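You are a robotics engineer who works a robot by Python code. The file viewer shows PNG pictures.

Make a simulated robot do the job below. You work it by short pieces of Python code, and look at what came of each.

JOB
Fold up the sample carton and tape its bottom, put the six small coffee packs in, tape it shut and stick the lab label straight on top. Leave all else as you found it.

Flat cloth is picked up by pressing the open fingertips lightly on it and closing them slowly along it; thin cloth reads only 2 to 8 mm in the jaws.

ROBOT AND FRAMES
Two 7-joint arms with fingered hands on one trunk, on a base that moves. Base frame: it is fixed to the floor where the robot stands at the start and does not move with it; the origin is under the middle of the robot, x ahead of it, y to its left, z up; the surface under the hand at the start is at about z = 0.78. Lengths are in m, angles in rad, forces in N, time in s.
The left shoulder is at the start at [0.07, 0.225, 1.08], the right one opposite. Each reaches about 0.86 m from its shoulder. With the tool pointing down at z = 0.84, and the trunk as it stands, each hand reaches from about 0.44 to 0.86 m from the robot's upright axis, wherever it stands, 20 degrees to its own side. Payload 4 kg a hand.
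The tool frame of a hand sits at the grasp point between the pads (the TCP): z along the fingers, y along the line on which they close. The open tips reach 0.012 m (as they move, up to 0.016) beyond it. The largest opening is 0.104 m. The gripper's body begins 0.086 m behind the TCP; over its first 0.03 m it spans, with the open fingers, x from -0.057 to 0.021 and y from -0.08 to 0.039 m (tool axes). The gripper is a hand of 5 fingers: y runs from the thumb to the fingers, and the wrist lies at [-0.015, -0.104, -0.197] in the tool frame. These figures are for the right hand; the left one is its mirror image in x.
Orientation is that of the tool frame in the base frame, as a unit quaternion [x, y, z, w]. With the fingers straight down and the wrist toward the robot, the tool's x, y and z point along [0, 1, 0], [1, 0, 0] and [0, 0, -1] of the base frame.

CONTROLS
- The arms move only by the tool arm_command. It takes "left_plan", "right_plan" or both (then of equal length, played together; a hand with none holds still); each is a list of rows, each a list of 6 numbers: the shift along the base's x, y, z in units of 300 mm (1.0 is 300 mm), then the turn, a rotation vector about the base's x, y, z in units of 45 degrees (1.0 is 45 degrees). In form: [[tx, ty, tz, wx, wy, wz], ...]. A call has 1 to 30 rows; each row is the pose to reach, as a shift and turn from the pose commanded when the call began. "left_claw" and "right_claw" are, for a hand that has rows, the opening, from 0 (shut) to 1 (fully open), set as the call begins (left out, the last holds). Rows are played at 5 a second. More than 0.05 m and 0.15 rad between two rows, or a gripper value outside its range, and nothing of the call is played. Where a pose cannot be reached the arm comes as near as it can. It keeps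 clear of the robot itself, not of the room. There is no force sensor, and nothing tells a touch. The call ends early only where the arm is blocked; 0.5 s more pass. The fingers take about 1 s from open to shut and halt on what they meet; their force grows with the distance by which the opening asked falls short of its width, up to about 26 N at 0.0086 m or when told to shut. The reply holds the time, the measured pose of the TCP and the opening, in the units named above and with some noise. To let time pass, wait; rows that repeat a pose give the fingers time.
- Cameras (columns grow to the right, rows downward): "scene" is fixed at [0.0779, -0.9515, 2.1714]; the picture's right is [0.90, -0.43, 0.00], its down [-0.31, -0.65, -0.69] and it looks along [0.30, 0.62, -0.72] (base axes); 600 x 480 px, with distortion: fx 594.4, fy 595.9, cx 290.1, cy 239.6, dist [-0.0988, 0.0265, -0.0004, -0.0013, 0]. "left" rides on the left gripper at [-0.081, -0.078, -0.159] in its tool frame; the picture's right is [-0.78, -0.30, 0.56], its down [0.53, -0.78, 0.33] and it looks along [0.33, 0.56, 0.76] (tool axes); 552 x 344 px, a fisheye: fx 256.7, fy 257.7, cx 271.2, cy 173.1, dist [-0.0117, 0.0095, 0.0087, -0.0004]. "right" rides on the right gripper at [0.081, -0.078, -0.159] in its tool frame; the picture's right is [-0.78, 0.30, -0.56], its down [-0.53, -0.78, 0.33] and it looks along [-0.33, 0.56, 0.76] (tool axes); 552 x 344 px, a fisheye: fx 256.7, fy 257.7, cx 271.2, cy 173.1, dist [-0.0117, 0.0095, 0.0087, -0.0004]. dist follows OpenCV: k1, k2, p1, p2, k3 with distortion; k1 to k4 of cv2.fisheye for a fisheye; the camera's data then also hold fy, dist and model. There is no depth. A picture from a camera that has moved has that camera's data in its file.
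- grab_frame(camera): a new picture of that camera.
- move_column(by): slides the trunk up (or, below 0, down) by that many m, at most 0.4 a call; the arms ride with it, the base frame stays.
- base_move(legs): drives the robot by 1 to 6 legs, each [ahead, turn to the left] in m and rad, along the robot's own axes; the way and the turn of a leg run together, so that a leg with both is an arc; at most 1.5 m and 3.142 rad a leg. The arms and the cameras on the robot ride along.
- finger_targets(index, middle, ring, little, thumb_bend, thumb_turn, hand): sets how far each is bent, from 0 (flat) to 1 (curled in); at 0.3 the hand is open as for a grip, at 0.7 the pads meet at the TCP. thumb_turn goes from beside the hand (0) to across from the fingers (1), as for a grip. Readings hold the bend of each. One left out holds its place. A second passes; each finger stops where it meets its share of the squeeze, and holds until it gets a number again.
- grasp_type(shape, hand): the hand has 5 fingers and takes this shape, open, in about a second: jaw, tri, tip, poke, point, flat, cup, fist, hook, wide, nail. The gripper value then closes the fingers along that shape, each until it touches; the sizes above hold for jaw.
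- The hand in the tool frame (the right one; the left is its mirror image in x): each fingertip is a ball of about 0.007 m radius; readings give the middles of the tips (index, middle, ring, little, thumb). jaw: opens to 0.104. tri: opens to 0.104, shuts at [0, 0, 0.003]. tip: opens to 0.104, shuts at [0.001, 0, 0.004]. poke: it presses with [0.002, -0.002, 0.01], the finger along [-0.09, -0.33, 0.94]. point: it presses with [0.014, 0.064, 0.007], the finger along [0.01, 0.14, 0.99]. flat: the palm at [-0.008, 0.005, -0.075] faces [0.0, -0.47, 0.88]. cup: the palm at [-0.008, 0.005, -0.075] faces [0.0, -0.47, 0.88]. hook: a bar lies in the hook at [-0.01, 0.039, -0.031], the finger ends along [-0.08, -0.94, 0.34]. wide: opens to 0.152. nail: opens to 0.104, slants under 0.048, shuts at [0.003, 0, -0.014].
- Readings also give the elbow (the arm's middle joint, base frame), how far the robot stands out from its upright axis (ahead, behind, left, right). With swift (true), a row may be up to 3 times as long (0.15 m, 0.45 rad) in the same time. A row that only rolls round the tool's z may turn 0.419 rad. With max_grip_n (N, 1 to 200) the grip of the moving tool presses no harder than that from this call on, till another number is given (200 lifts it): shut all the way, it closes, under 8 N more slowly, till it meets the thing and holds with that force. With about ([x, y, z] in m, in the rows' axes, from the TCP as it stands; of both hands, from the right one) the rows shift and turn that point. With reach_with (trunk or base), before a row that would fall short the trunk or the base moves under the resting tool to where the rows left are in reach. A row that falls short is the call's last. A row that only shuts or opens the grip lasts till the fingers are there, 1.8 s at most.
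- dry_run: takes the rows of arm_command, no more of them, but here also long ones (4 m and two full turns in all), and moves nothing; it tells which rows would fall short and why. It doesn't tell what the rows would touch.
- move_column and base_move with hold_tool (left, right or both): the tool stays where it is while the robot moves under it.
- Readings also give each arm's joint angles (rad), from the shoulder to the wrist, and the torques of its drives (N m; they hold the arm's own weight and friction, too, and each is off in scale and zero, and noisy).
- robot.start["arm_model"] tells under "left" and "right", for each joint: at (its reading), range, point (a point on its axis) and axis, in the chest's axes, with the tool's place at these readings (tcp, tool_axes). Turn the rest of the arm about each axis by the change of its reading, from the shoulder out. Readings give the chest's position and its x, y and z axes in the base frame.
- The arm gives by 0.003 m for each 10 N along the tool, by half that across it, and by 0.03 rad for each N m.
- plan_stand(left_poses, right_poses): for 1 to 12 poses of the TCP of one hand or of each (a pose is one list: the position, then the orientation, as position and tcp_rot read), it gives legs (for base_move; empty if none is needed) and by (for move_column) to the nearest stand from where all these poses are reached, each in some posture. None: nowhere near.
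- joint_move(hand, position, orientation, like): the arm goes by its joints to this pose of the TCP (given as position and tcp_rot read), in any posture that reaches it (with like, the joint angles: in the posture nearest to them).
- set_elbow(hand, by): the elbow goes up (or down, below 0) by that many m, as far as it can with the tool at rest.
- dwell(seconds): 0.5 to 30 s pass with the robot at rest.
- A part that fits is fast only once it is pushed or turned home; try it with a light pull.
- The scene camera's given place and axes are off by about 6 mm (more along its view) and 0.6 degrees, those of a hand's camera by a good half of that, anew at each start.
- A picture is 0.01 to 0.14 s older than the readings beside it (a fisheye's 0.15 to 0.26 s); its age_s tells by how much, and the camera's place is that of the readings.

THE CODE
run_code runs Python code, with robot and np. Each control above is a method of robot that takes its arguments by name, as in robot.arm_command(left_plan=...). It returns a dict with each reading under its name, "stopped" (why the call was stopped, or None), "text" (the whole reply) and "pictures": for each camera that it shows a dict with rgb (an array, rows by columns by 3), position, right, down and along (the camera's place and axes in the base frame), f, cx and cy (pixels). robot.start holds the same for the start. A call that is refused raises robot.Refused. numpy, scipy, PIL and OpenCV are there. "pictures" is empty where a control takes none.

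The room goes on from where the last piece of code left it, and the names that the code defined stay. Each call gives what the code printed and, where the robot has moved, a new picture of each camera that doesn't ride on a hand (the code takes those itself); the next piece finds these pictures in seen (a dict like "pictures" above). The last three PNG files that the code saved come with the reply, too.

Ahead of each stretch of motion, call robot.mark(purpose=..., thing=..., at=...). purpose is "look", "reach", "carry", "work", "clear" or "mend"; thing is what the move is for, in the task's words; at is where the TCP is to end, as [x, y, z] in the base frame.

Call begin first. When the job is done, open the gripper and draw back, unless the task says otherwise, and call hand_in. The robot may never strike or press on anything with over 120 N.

Request:
begin()

```text
The code runs in /workdir/runs/start0.
time: 0.0
left_position: [0.4086, 0.4279, 1.0541]
left_tcp_rot: [0.707, 0.707, 0.0, 0.0]
left_grip_width: 0.1039
left_shape: jaw
left_bend: [0.3, 0.3, 0.3, 0.3, 0.3, 0.97]
left_fingertips: [[-0.0059, 0.0586, 0.0027], [0.0109, 0.0589, 0.0045], [0.0278, 0.0596, 0.0003], [0.0432, 0.0573, -0.0187], [0.0, -0.0593, 0.002]]
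left_joint angles: [0.407, 1.377, 0.358, 2.066, 1.457, -1.758, 0.428]
left_joint torques: [5.87, 12.02, 5.01, -0.14, -0.38, 0.88, 0.13]
left_elbow: [0.1105, 0.5511, 1.0352]
right_position: [0.5516, -0.0304, 1.077]
right_tcp_rot: [0.707, 0.708, -0.001, 0.0]
right_grip_width: 0.1038
right_shape: jaw
right_bend: [0.3, 0.3, 0.3, 0.3, 0.3, 0.97]
right_fingertips: [[0.0059, 0.0582, 0.003], [-0.0109, 0.0598, 0.0038], [-0.0285, 0.059, -0.0001], [-0.0427, 0.0563, -0.0188], [-0.0006, -0.0591, 0.0018]]
right_joint angles: [1.817, 0.37, -1.276, 1.667, -1.932, 1.738, -1.932]
right_joint torques: [17.66, -0.21, 7.47, -2.56, -0.55, -0.3, 0.12]
right_elbow: [0.3733, -0.3273, 1.161]
trunk travel left (down, up): [-0.575, 0.365]
robot x, y, heading: [-0.0023, 0.0011, -0.002]
stands out: [0.628, 0.27, 0.621, 0.396]
chest position: [0.0011, 0.0001, 1.0792]
chest axes: [[1.0, 0.0, -0.0002], [0.0, 1.0, -0.0002], [0.0002, 0.0002, 1.0]]
at 0 s; pictures: scene
```

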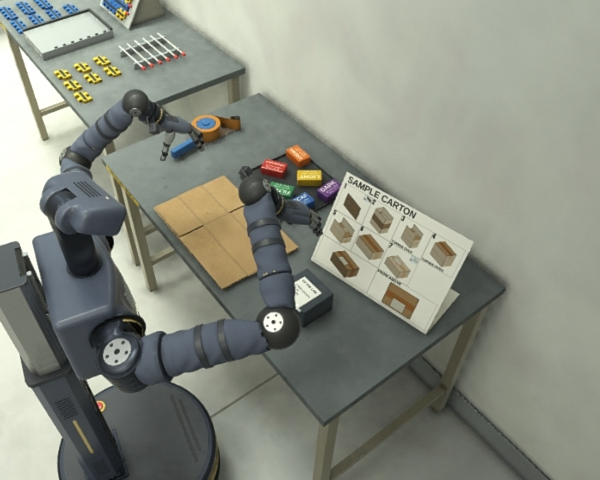

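```python
from PIL import Image
import cv2, json
print(robot.start.keys())
print(robot.start['arm_model'])
def save(p,name,scale=1,crop=None):
    im=Image.fromarray(np.asarray(p['rgb']).astype(np.uint8))
    if crop: im=im.crop(crop)
    if scale!=1: im=im.resize((int(im.width*scale),int(im.height*scale)),Image.LANCZOS)
    im.save(name)
s=robot.start['pictures']['scene']
print({k:v for k,v in s.items() if k!='rgb'})
save(s,'s.png',4,(130,80,480,350))
L=robot.grab_frame(camera='left'); R=robot.grab_frame(camera='right')
print(L['text'])
print({k:v for k,v in L['pictures']['left'].items() if k!='rgb'})
save(L['pictures']['left'],'l.png',2.5); save(R['pictures']['right'],'r.png',2.5)
```

```text
dict_keys(['stopped', 'text', 'time', 'left_position', 'left_tcp_rot', 'left_grip_width', 'left_shape', 'left_bend', 'left_fingertips', 'left_joint angles', 'left_joint torques', 'left_elbow', 'right_position', 'right_tcp_rot', 'right_grip_width', 'right_shape', 'right_bend', 'right_fingertips', 'right_joint angles', 'right_joint torques', 'right_elbow', 'trunk travel left (down, up)', 'robot x, y, heading', 'stands out', 'chest position', 'chest axes', 'pictures', 'arm_model'])
{'left': {'at': [0.40614, 1.37741, 0.35727, 2.06664, 1.45718, -1.75842, 0.42795], 'range': [[-1.15192, 2.96706], [-0.40143, 2.56563], [-2.56563, 2.56563], [0.03491, 2.51327], [-2.86234, 2.86234], [-2.00713, 2.00713], [-3.00197, 3.00197]], 'point': [[0.0698, 0.1548, 0.0001], [0.0698, 0.2248, 0.0001], [0.0773, 0.322, -0.0173], [0.1094, 0.55, -0.0444], [0.1773, 0.5275, 0.0272], [0.3041, 0.4415, 0.172], [0.3372, 0.4415, 0.1281]], 'axis': [[0.0, -1.0, -0.0002], [0.9186, -0.0001, 0.3952], [-0.0759, -0.9814, 0.1763], [0.6846, -0.1799, -0.7064], [-0.6015, 0.4079, -0.6869], [-0.3314, -0.9098, -0.25], [-0.6019, -0.0002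, 0.7986]], 'slides': [False, False, False, False, False, False, False], 'tcp': [0.4086, 0.4265, -0.0253], 'tool_axes': [[0.0, 1.0, 0.0002], [1.0, 0.0, 0.0001], [0.0001, 0.0002, -1.0]]}, 'right': {'at': [1.81724, 0.37088, -1.27618, 1.66644, -1.93138, 1.73817, -1.93208], 'range': [[-1.15192, 2.96706], [-0.40143, 2.56563], [-2.56563, 2.56563], [0.03491, 2.51327], [-2.86234, 2.86234], [-2.00713, 2.00713], [-3.00197, 3.00197]], 'point': [[0.0698, -0.1552, 0.0001], [0.0698, -0.2252, 0.0], [0.1593, -0.2611, 0.0226], [0.3734, -0.327, 0.0824], [0.4096, -0.241, 0.1216], [0.4471, -0.0465, 0.1939], [0.4802, -0.0465, 0.15]], 'axis': [[0.0, -1.0, -0.0002], [0.244, 0.0002, -0.9698], [0.9038, -0.3624, 0.2274], [-0.3356, -0.2707, 0.9023], [0.178, 0.9223, 0.3429], [-0.7471, 0.3535, -0.5629], [0.6018, 0.0002, -0.7987]], 'slides': [False, False, False, False, False, False, False], 'tcp': [0.5515, -0.0315, -0.0033], 'tool_axes': [[-0.0001, 1.0, 0.0001], [1.0, 0.0001, 0.0], [0.0, 0.0001, -1.0]]}}
{'position': array([ 0.0779, -0.9515,  2.1714]), 'right': array([ 0.9019, -0.4319,  0.    ]), 'down': array([-0.3128, -0.6533, -0.6894]), 'along': array([ 0.2977,  0.6218, -0.7244]), 'f': 594.4, 'cx': 290.1, 'cy': 239.6, 'fy': 595.9, 'dist': array([-0.0988,  0.0265, -0.0004, -0.0013,  0.    ]), 'model': 'radial', 'age_s': 0.079}
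taken
{'position': array([0.3294, 0.3453, 1.2125]), 'right': array([-0.2957, -0.7772, -0.5555]), 'down': array([-0.7779,  0.5334, -0.3322]), 'along': array([ 0.5546,  0.3339, -0.7623]), 'f': 256.7, 'cx': 271.2, 'cy': 173.1, 'fy': 257.7, 'dist': array([-0.0117,  0.0095,  0.0087, -0.0004]), 'model': 'fisheye', 'age_s': 0.187}
at 0 s; pictures: s.png, l.png, r.png
```

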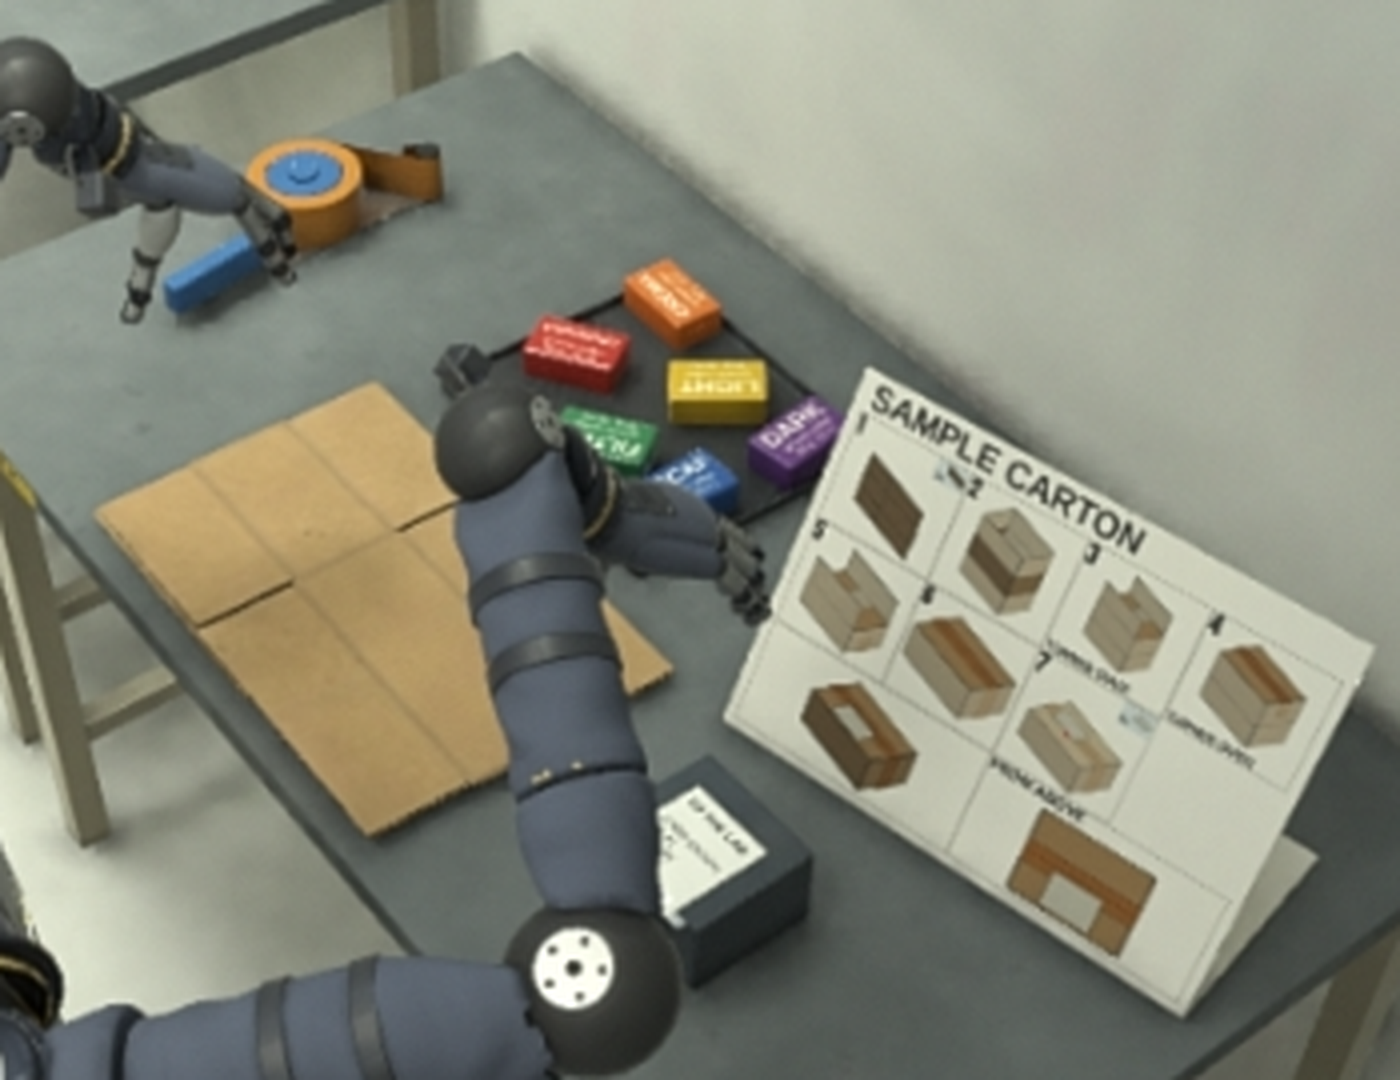

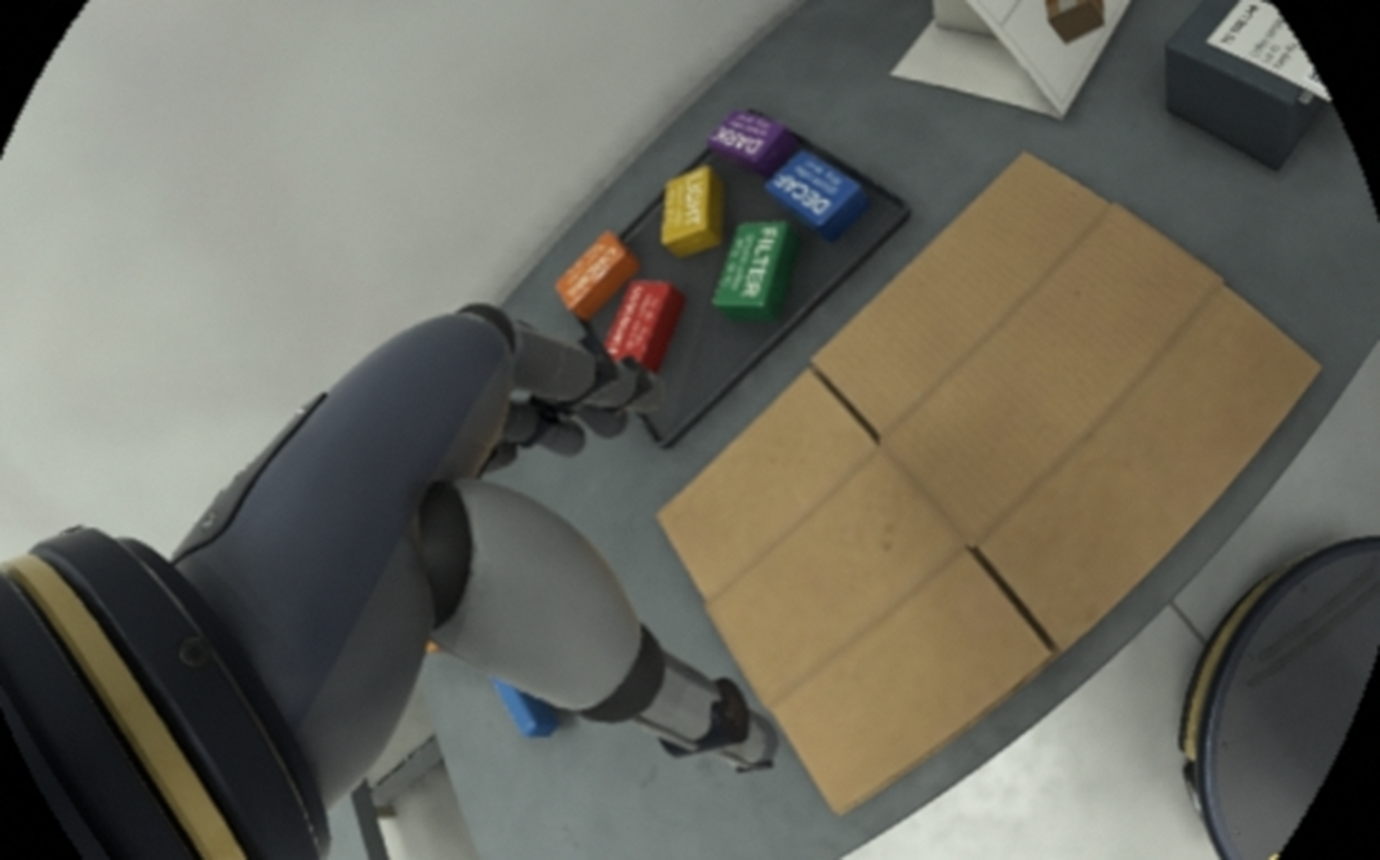

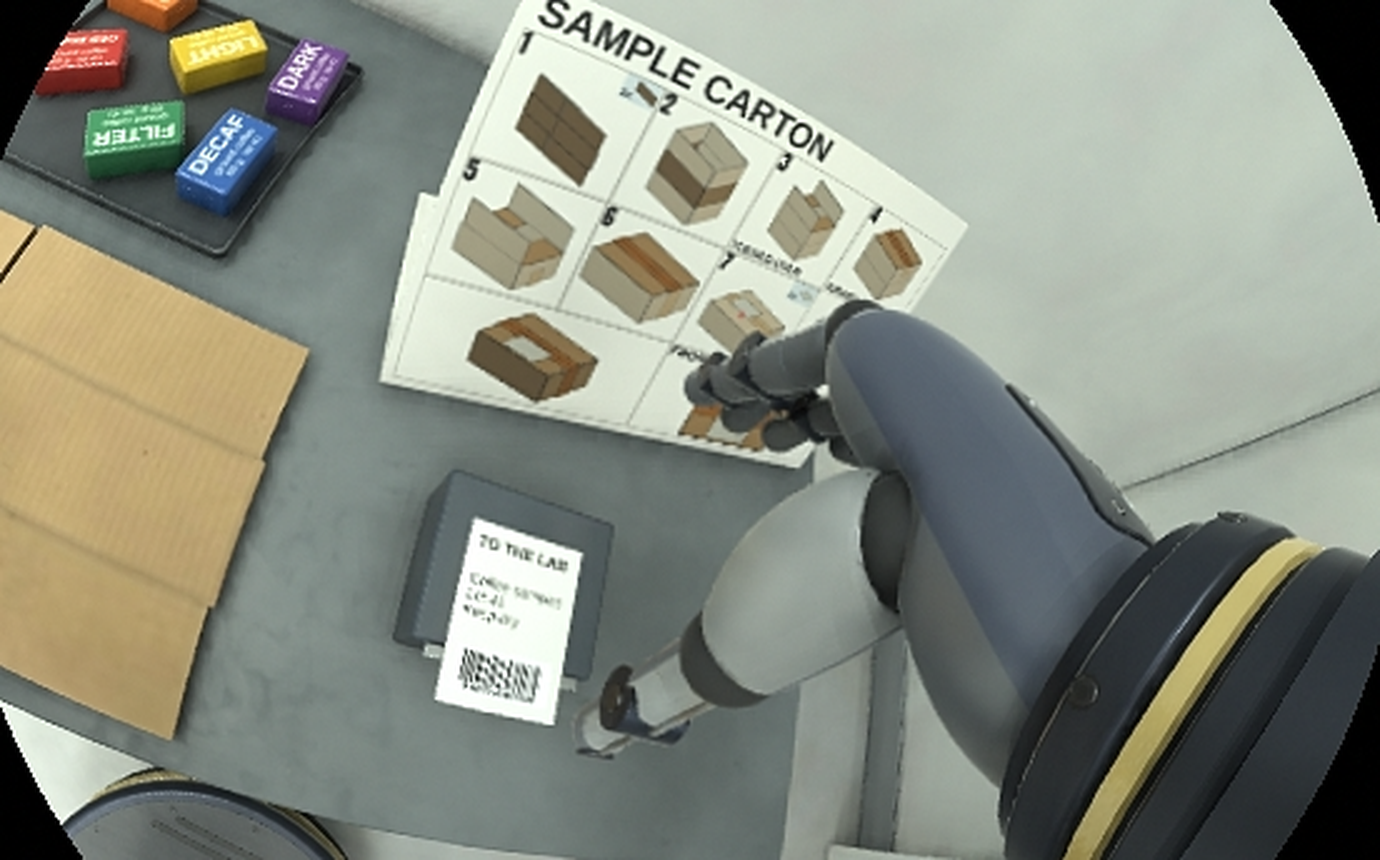

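```python
from scipy.spatial.transform import Rotation as Rot, Slerp
def grab(cam,n=1):
    ps=[robot.grab_frame(camera=cam)['pictures'][cam] for _ in range(n)]
    p=dict(ps[-1]); p['rgb']=np.mean([q['rgb'].astype(float) for q in ps],0).round().astype(np.uint8)
    for k in ['position','right','down','along']:
        p[k]=np.mean([q[k] for q in ps],0)
    return p
def proj(p,X):
    X=np.atleast_2d(np.array(X,float))-p['position']
    x=X@p['right'];y=X@p['down'];z=X@p['along']
    d=p['dist']
    if p['model']=='fisheye':
        r=np.hypot(x,y)+1e-12; th=np.arctan2(r,z)
        td=th*(1+d[0]*th**2+d[1]*th**4+d[2]*th**6+d[3]*th**8)
        u=x/r*td;v=y/r*td
    else:
        a=x/z;b=y/z;r2=a*a+b*b;k=1+d[0]*r2+d[1]*r2**2+d[4]*r2**3
        u=a*k+2*d[2]*a*b+d[3]*(r2+2*a*a);v=b*k+d[2]*(r2+2*b*b)+2*d[3]*a*b
    return np.stack([u*p['f']+p['cx'],v*p['fy']+p['cy']],-1)
def ray(p,u,v):
    d=p['dist']
    a=(u-p['cx'])/p['f'];b=(v-p['cy'])/p['fy']
    if p['model']=='fisheye':
        td=np.hypot(a,b);th=td
        for _ in range(20): th=td/(1+d[0]*th**2+d[1]*th**4+d[2]*th**6+d[3]*th**8)
        s=np.sin(th)/max(td,1e-9); c=np.array([a*s,b*s,np.cos(th)])
    else:
        K=np.array([[p['f'],0,p['cx']],[0,p['fy'],p['cy']],[0,0,1]])
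        q=cv2.undistortPoints(np.array([[[u,v]]],float),K,np.array(d))[0,0]; c=np.array([q[0],q[1],1])
    w=c[0]*p['right']+c[1]*p['down']+c[2]*p['along']
    return w/np.linalg.norm(w)
def hit(p,u,v,z=0.78,ax=2):
    r=ray(p,u,v); return p['position']+r*(z-p['position'][ax])/r[ax]
def tri(*obs):
    A=np.zeros((3,3));b=np.zeros(3)
    for p,u,v in obs:
        r=ray(p,u,v);M=np.eye(3)-np.outer(r,r);A+=M;b+=M@p['position']
    X=np.linalg.solve(A,b)
    return X,[round(float(np.linalg.norm(np.cross(X-p['position'],ray(p,u,v)))),4) for p,u,v in obs]
def plane_view(p,O,ex,ey,w,h,res):
    # pixel (i,j) -> O+ex*i*res+ey*j*res
    W=int(round(w/res));H=int(round(h/res))
    I,J=np.meshgrid(np.arange(W),np.arange(H))
    X=np.array(O)+np.outer(I.ravel()*res,ex)+np.outer(J.ravel()*res,ey)
    uv=proj(p,X).reshape(H,W,2).astype(np.float32)
    return cv2.remap(p['rgb'],uv[...,0],uv[...,1],cv2.INTER_CUBIC)
def top(p,x0,x1,y0,y1,z=0.78,res=0.0005,grid=0.05,name=None):
    im=plane_view(p,[x1,y1,z],[0,-1,0],[-1,0,0],y1-y0,x1-x0,res).copy()
    if grid:
        ov=im.copy()
        for x in np.arange(np.ceil(x0/grid)*grid,x1+1e-9,grid):
            j=int(round((x1-x)/res));cv2.line(ov,(0,j),(im.shape[1],j),(0,255,255),1);cv2.putText(im,'%.2f'%x,(2,j-2),0,0.45,(255,0,0),1);cv2.putText(ov,'%.2f'%x,(2,j-2),0,0.45,(255,0,0),1)
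        for y in np.arange(np.ceil(y0/grid)*grid,y1+1e-9,grid):
            i=int(round((y1-y)/res));cv2.line(ov,(i,0),(i,im.shape[0]),(0,255,255),1);cv2.putText(im,'%.2f'%y,(i+2,12),0,0.45,(255,0,0),1);cv2.putText(ov,'%.2f'%y,(i+2,12),0,0.45,(255,0,0),1)
        im=cv2.addWeighted(im,0.65,ov,0.35,0)
    if name: Image.fromarray(im).save(name)
    return im
def look(p,target,fov=40,size=1000,up=(0,0,1),name=None,aspect=0.75):
    a=np.array(target,float)-p['position'];a/=np.linalg.norm(a)
    r=np.cross(a,up);r/=np.linalg.norm(r);d=np.cross(a,r)
    w=2*np.tan(np.radians(fov/2));h=w*aspect
    im=plane_view(p,p['position']+a-r*w/2-d*h/2,r,d,w,h,w/size)
    if name: Image.fromarray(im).save(name)
    q=dict(rgb=im,position=p['position'],right=r,down=d,along=a,f=size/w,fy=size/w,cx=size/2,cy=size*aspect/2,dist=np.zeros(5),model='radial')
    return q
S0=grab('scene',12);L0=grab('left',12);R0=grab('right',12)
save(S0,'s.png',8,(305,165,480,340))
save(R0,'r.png',6,(150,0,390,190))
save(S0,'s2.png',12,(160,100,255,170))
```

```text
at 0 s; pictures: s.png, r.png, s2.png
```

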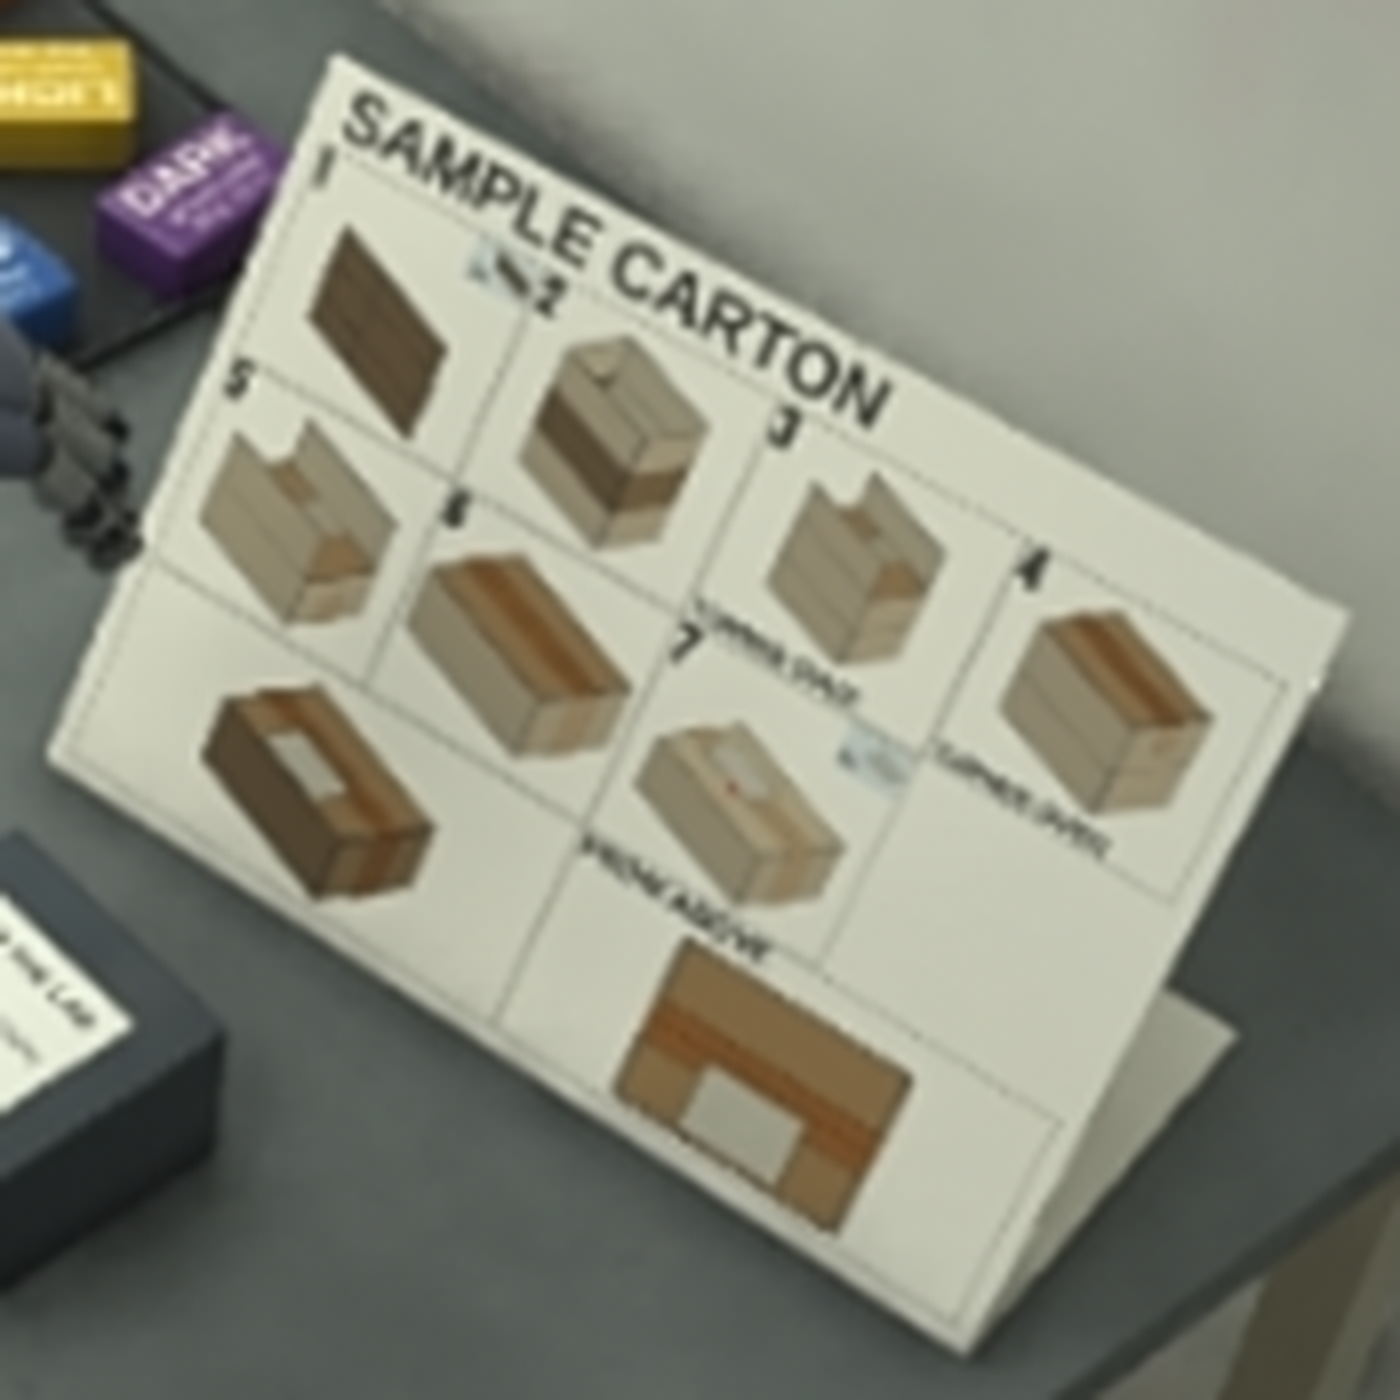

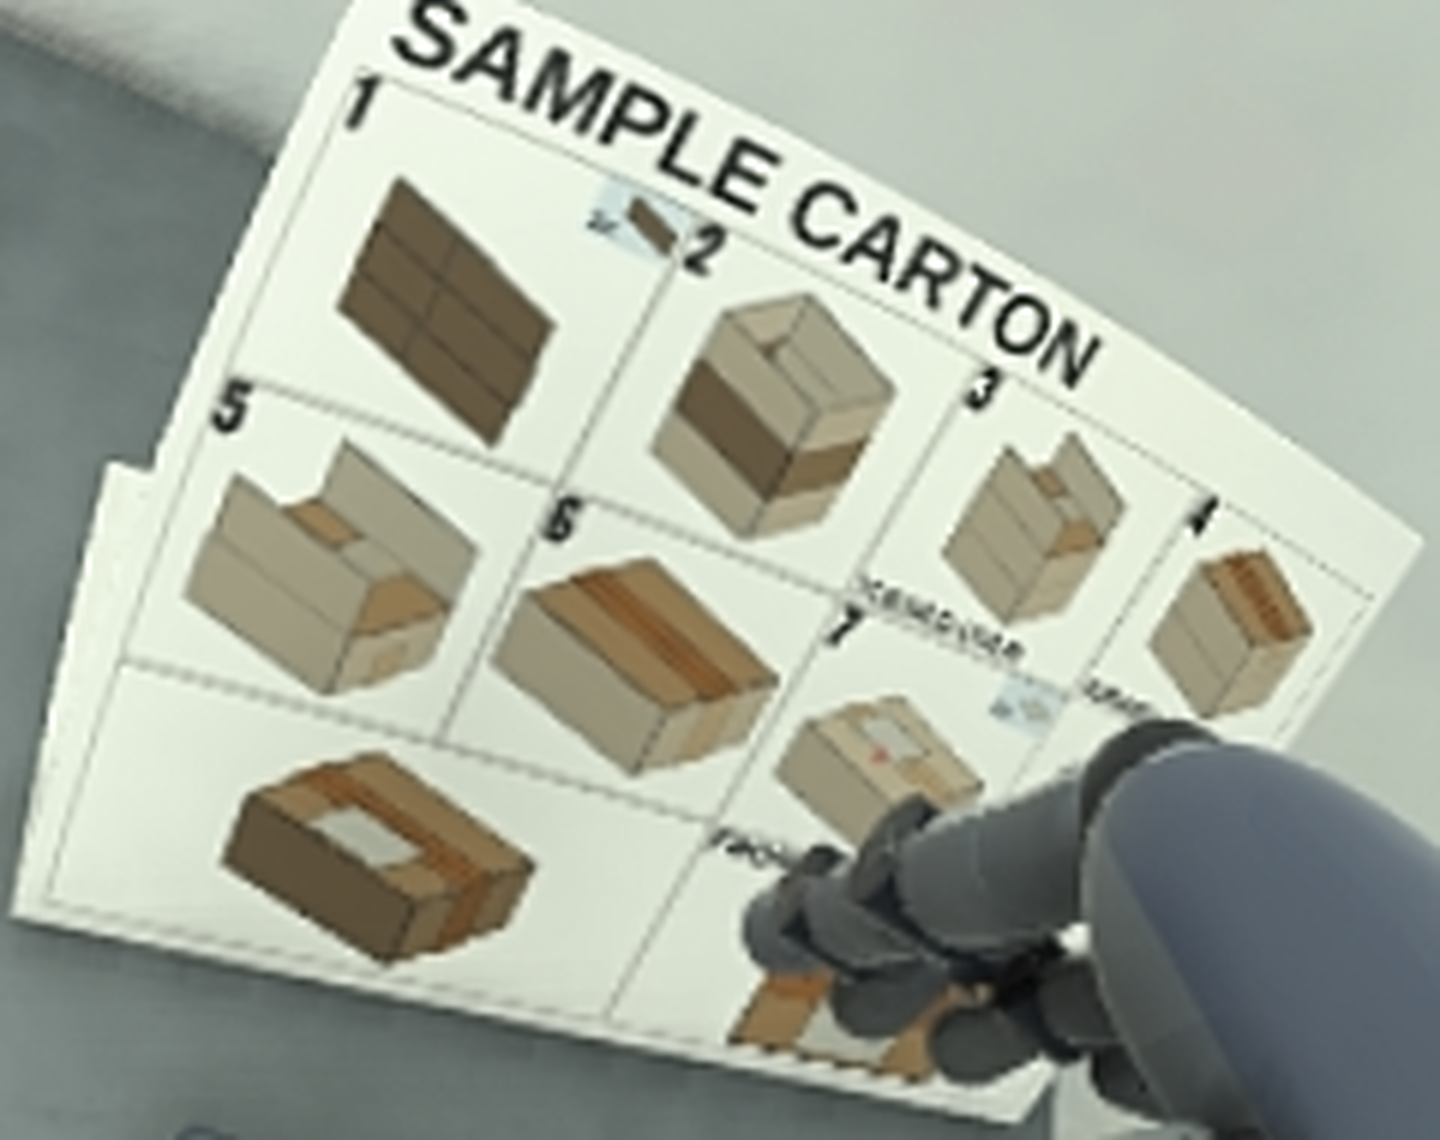

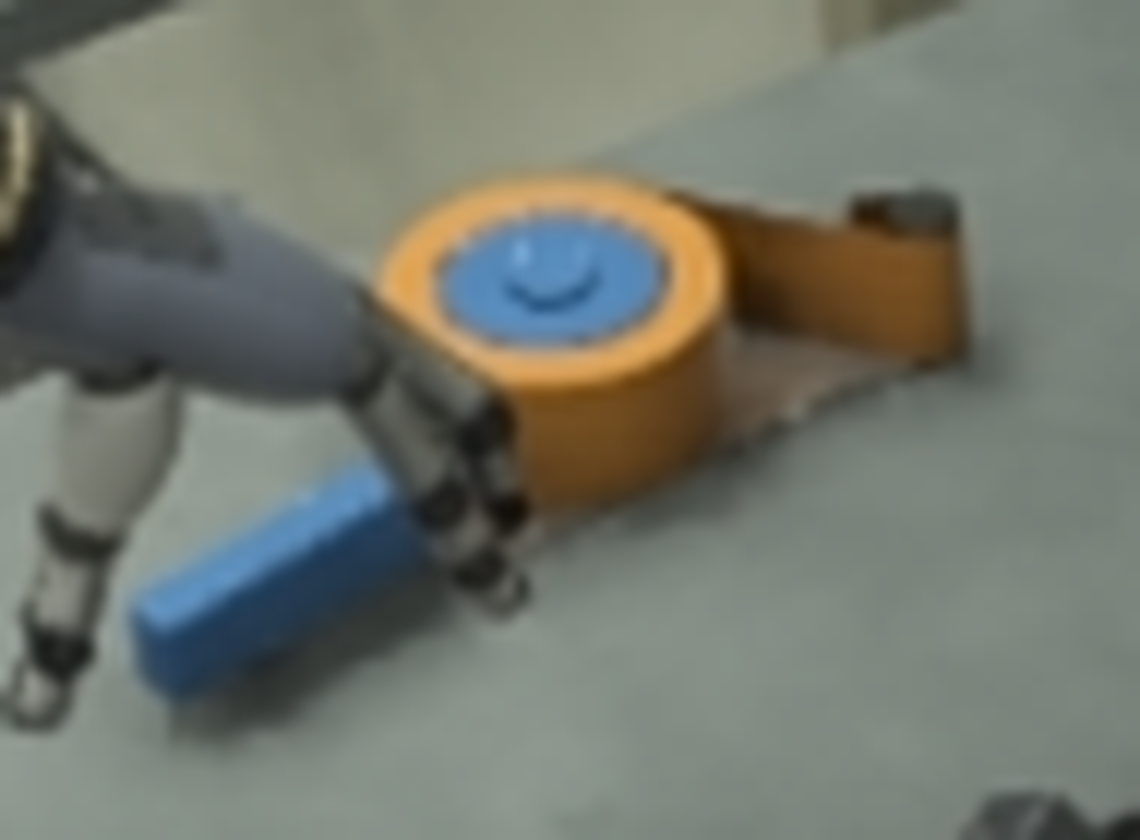

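```python
top(S0,0.2,0.95,-0.55,0.85,0.78,0.001,0.05,'a.png')
top(L0,0.2,0.85,-0.15,0.65,0.785,0.0006,0.05,'b.png')
top(R0,0.2,0.85,-0.35,0.45,0.785,0.0006,0.05,'c.png')
```

```text
at 0 s; pictures: a.png, b.png, c.png
```

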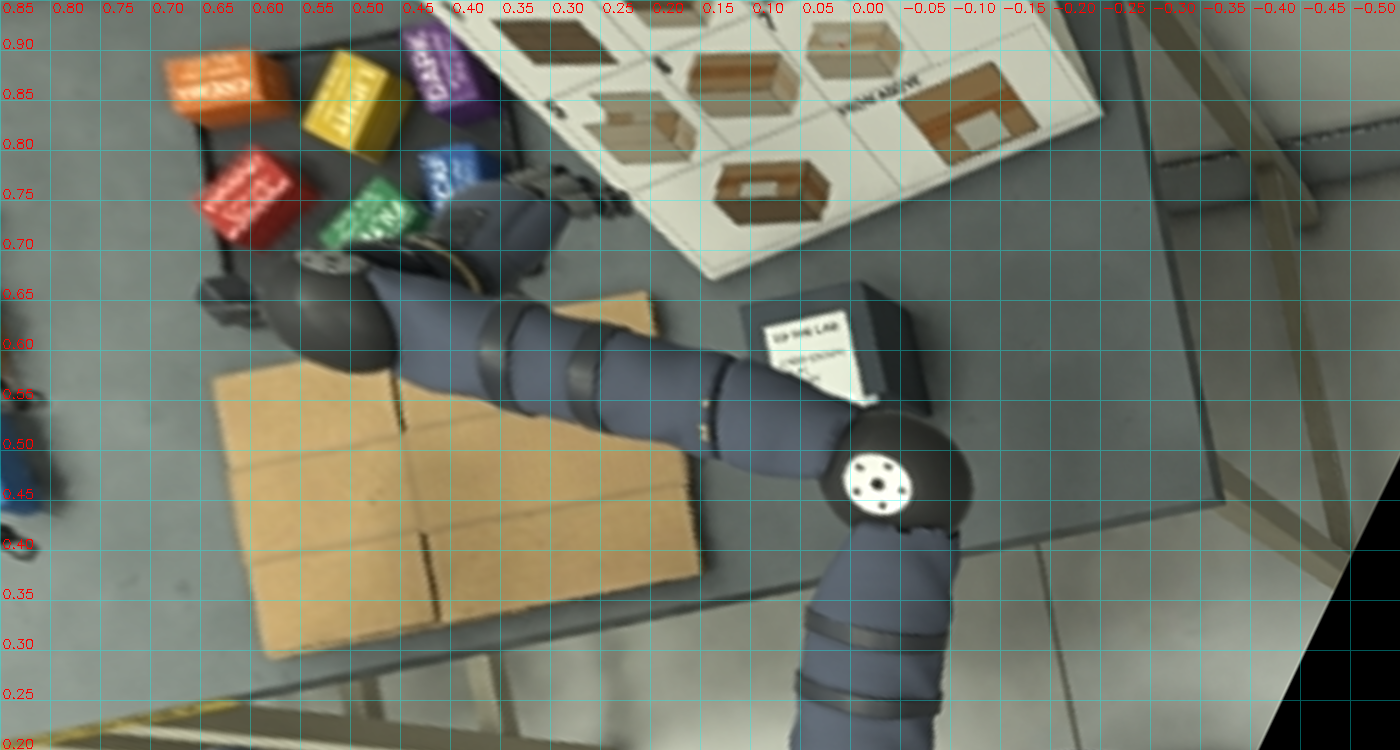

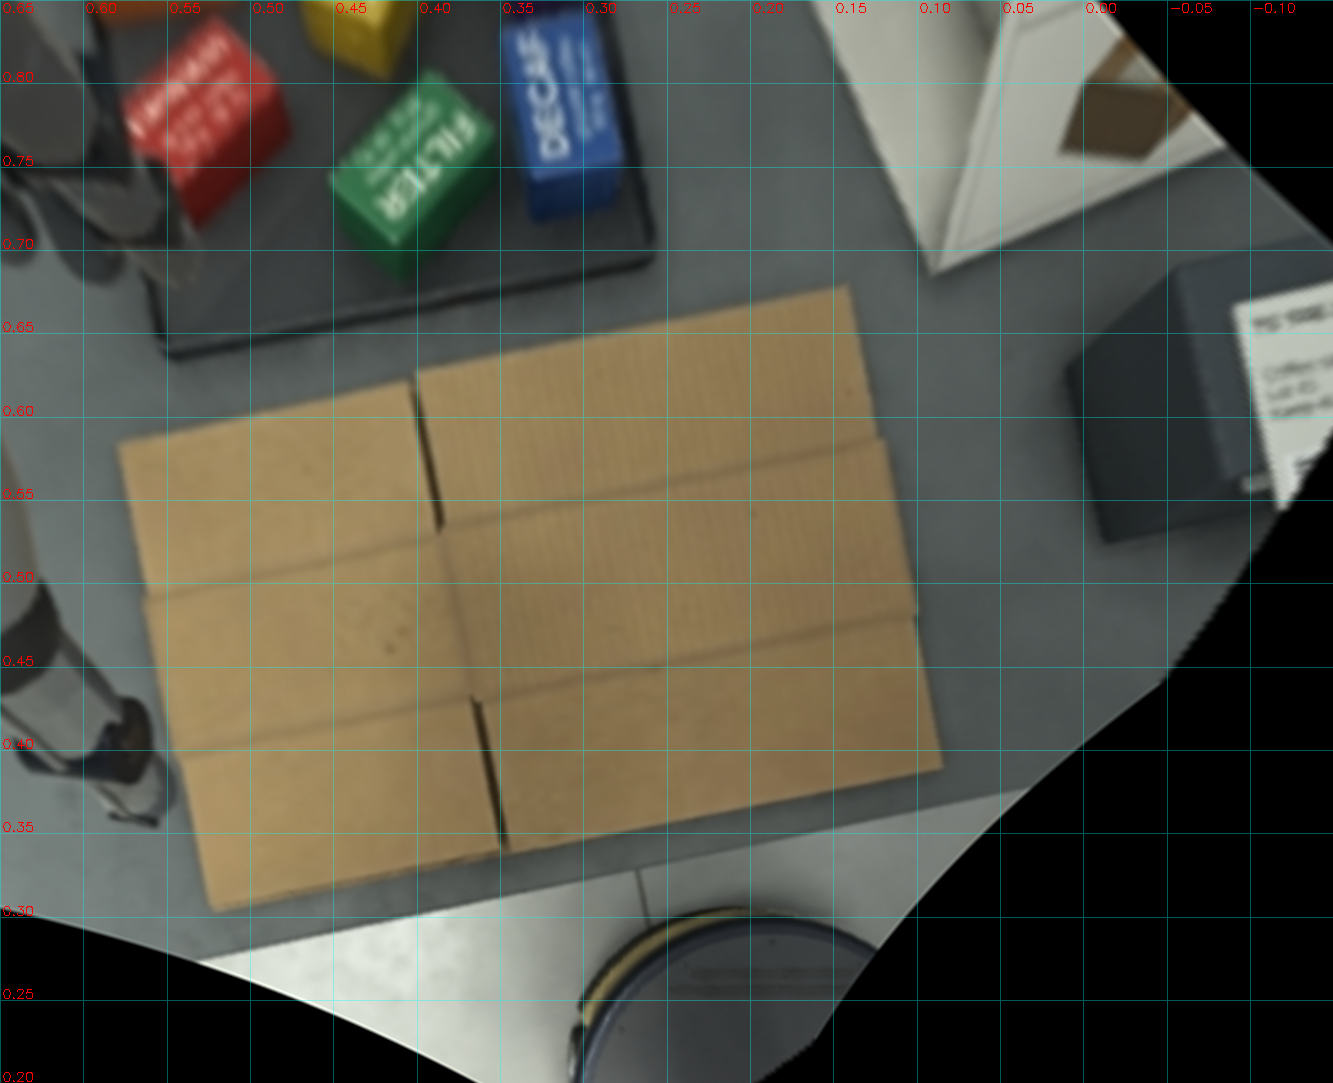

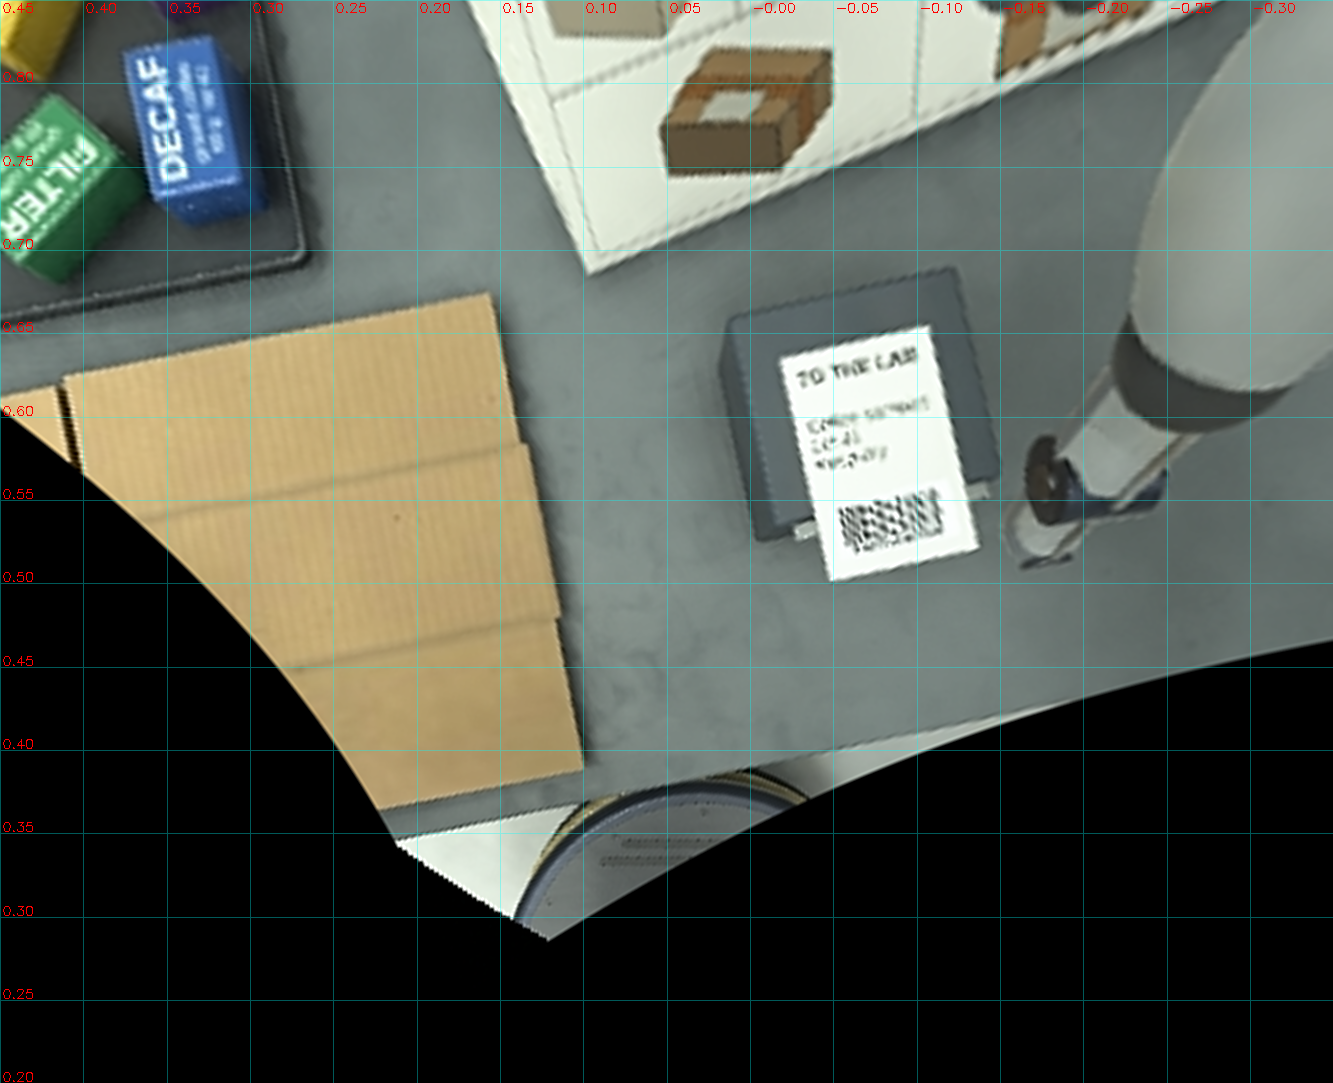

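```python
np.set_printoptions(precision=4,suppress=True,linewidth=160)
save(L0,'a.png',5,(250,50,540,340))
top(L0,0.27,0.42,0.28,0.56,0.785,0.0002,0,'b.png')
save(S0,'c.png',8,(145,165,310,300))
AM=robot.start['arm_model']
def fk(side,q,full=False):
    m=AM[side];R=np.eye(3);t=np.zeros(3);pts=[];axs=[]
    for i in range(7):
        a=np.array(m['axis'][i]);a=a/np.linalg.norm(a);p=np.array(m['point'][i])
        pts.append(R@p+t);axs.append(R@a)
        Ri=Rot.from_rotvec(a*(q[i]-m['at'][i])).as_matrix()
        t=R@(p-Ri@p)+t;R=R@Ri
    P=R@np.array(m['tcp'])+t;Rt=R@np.array(m['tool_axes']).T
    return (P,Rt,np.array(pts),np.array(axs)) if full else (P,Rt)
def ik(side,P,R,q0,it=60,margin=0.05,bias=0.0):
    m=AM[side];lo,hi=np.array(m['range']).T;q=np.array(q0,float)
    for _ in range(it):
        p,r,pts,axs=fk(side,q,True)
        e=np.r_[P-p,0.25*Rot.from_matrix(R@r.T).as_rotvec()]
        J=np.r_[np.cross(axs,p-pts).T,0.25*axs.T]
        free=np.ones(7,bool)
        for k in range(3):
            Jf=J*free;Ji=Jf.T@np.linalg.inv(Jf@Jf.T+1e-4*np.eye(6))
            dq=Ji@e
            if bias: dq=dq+(np.eye(7)-Ji@Jf)@(-bias*((q-(lo+hi)/2)/((hi-lo)/2))**3*free)
            bad=((q+dq>hi-margin)&(dq>0))|((q+dq<lo+margin)&(dq<0))
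            if not (bad&free).any():break
            free&=~bad
        s=np.abs(dq).max();dq*=min(1,0.3/max(s,1e-9))
        q=np.clip(q+dq,lo+margin,hi-margin)
        if np.linalg.norm(e)<2e-4 and (not bias or s<2e-3):break
    p,r,pts,axs=fk(side,q,True)
    return q,np.linalg.norm(P-p),np.linalg.norm(Rot.from_matrix(R@r.T).as_rotvec()),pts[3]
print(robot.dry_run(left_plan=[[0,0,0,0,0,0]]))
print([m for m in dir(robot) if not m.startswith('_')])
```

```text
{'stopped': None, 'text': 'every row is in reach\nleft fingertips at the last pose, as now bent (base frame): [[0.467, 0.421, 1.052], [0.468, 0.438, 1.051], [0.469, 0.455, 1.055], [0.466, 0.47, 1.074], [0.35, 0.427, 1.053]]', 'every row is in reach': '', 'left fingertips at the last pose, as now bent (base frame)': [[0.467, 0.421, 1.052], [0.468, 0.438, 1.051], [0.469, 0.455, 1.055], [0.466, 0.47, 1.074], [0.35, 0.427, 1.053]], 'pictures': {}}
['Refused', 'start']
at 0 s; pictures: scene, a.png, b.png, c.png
```

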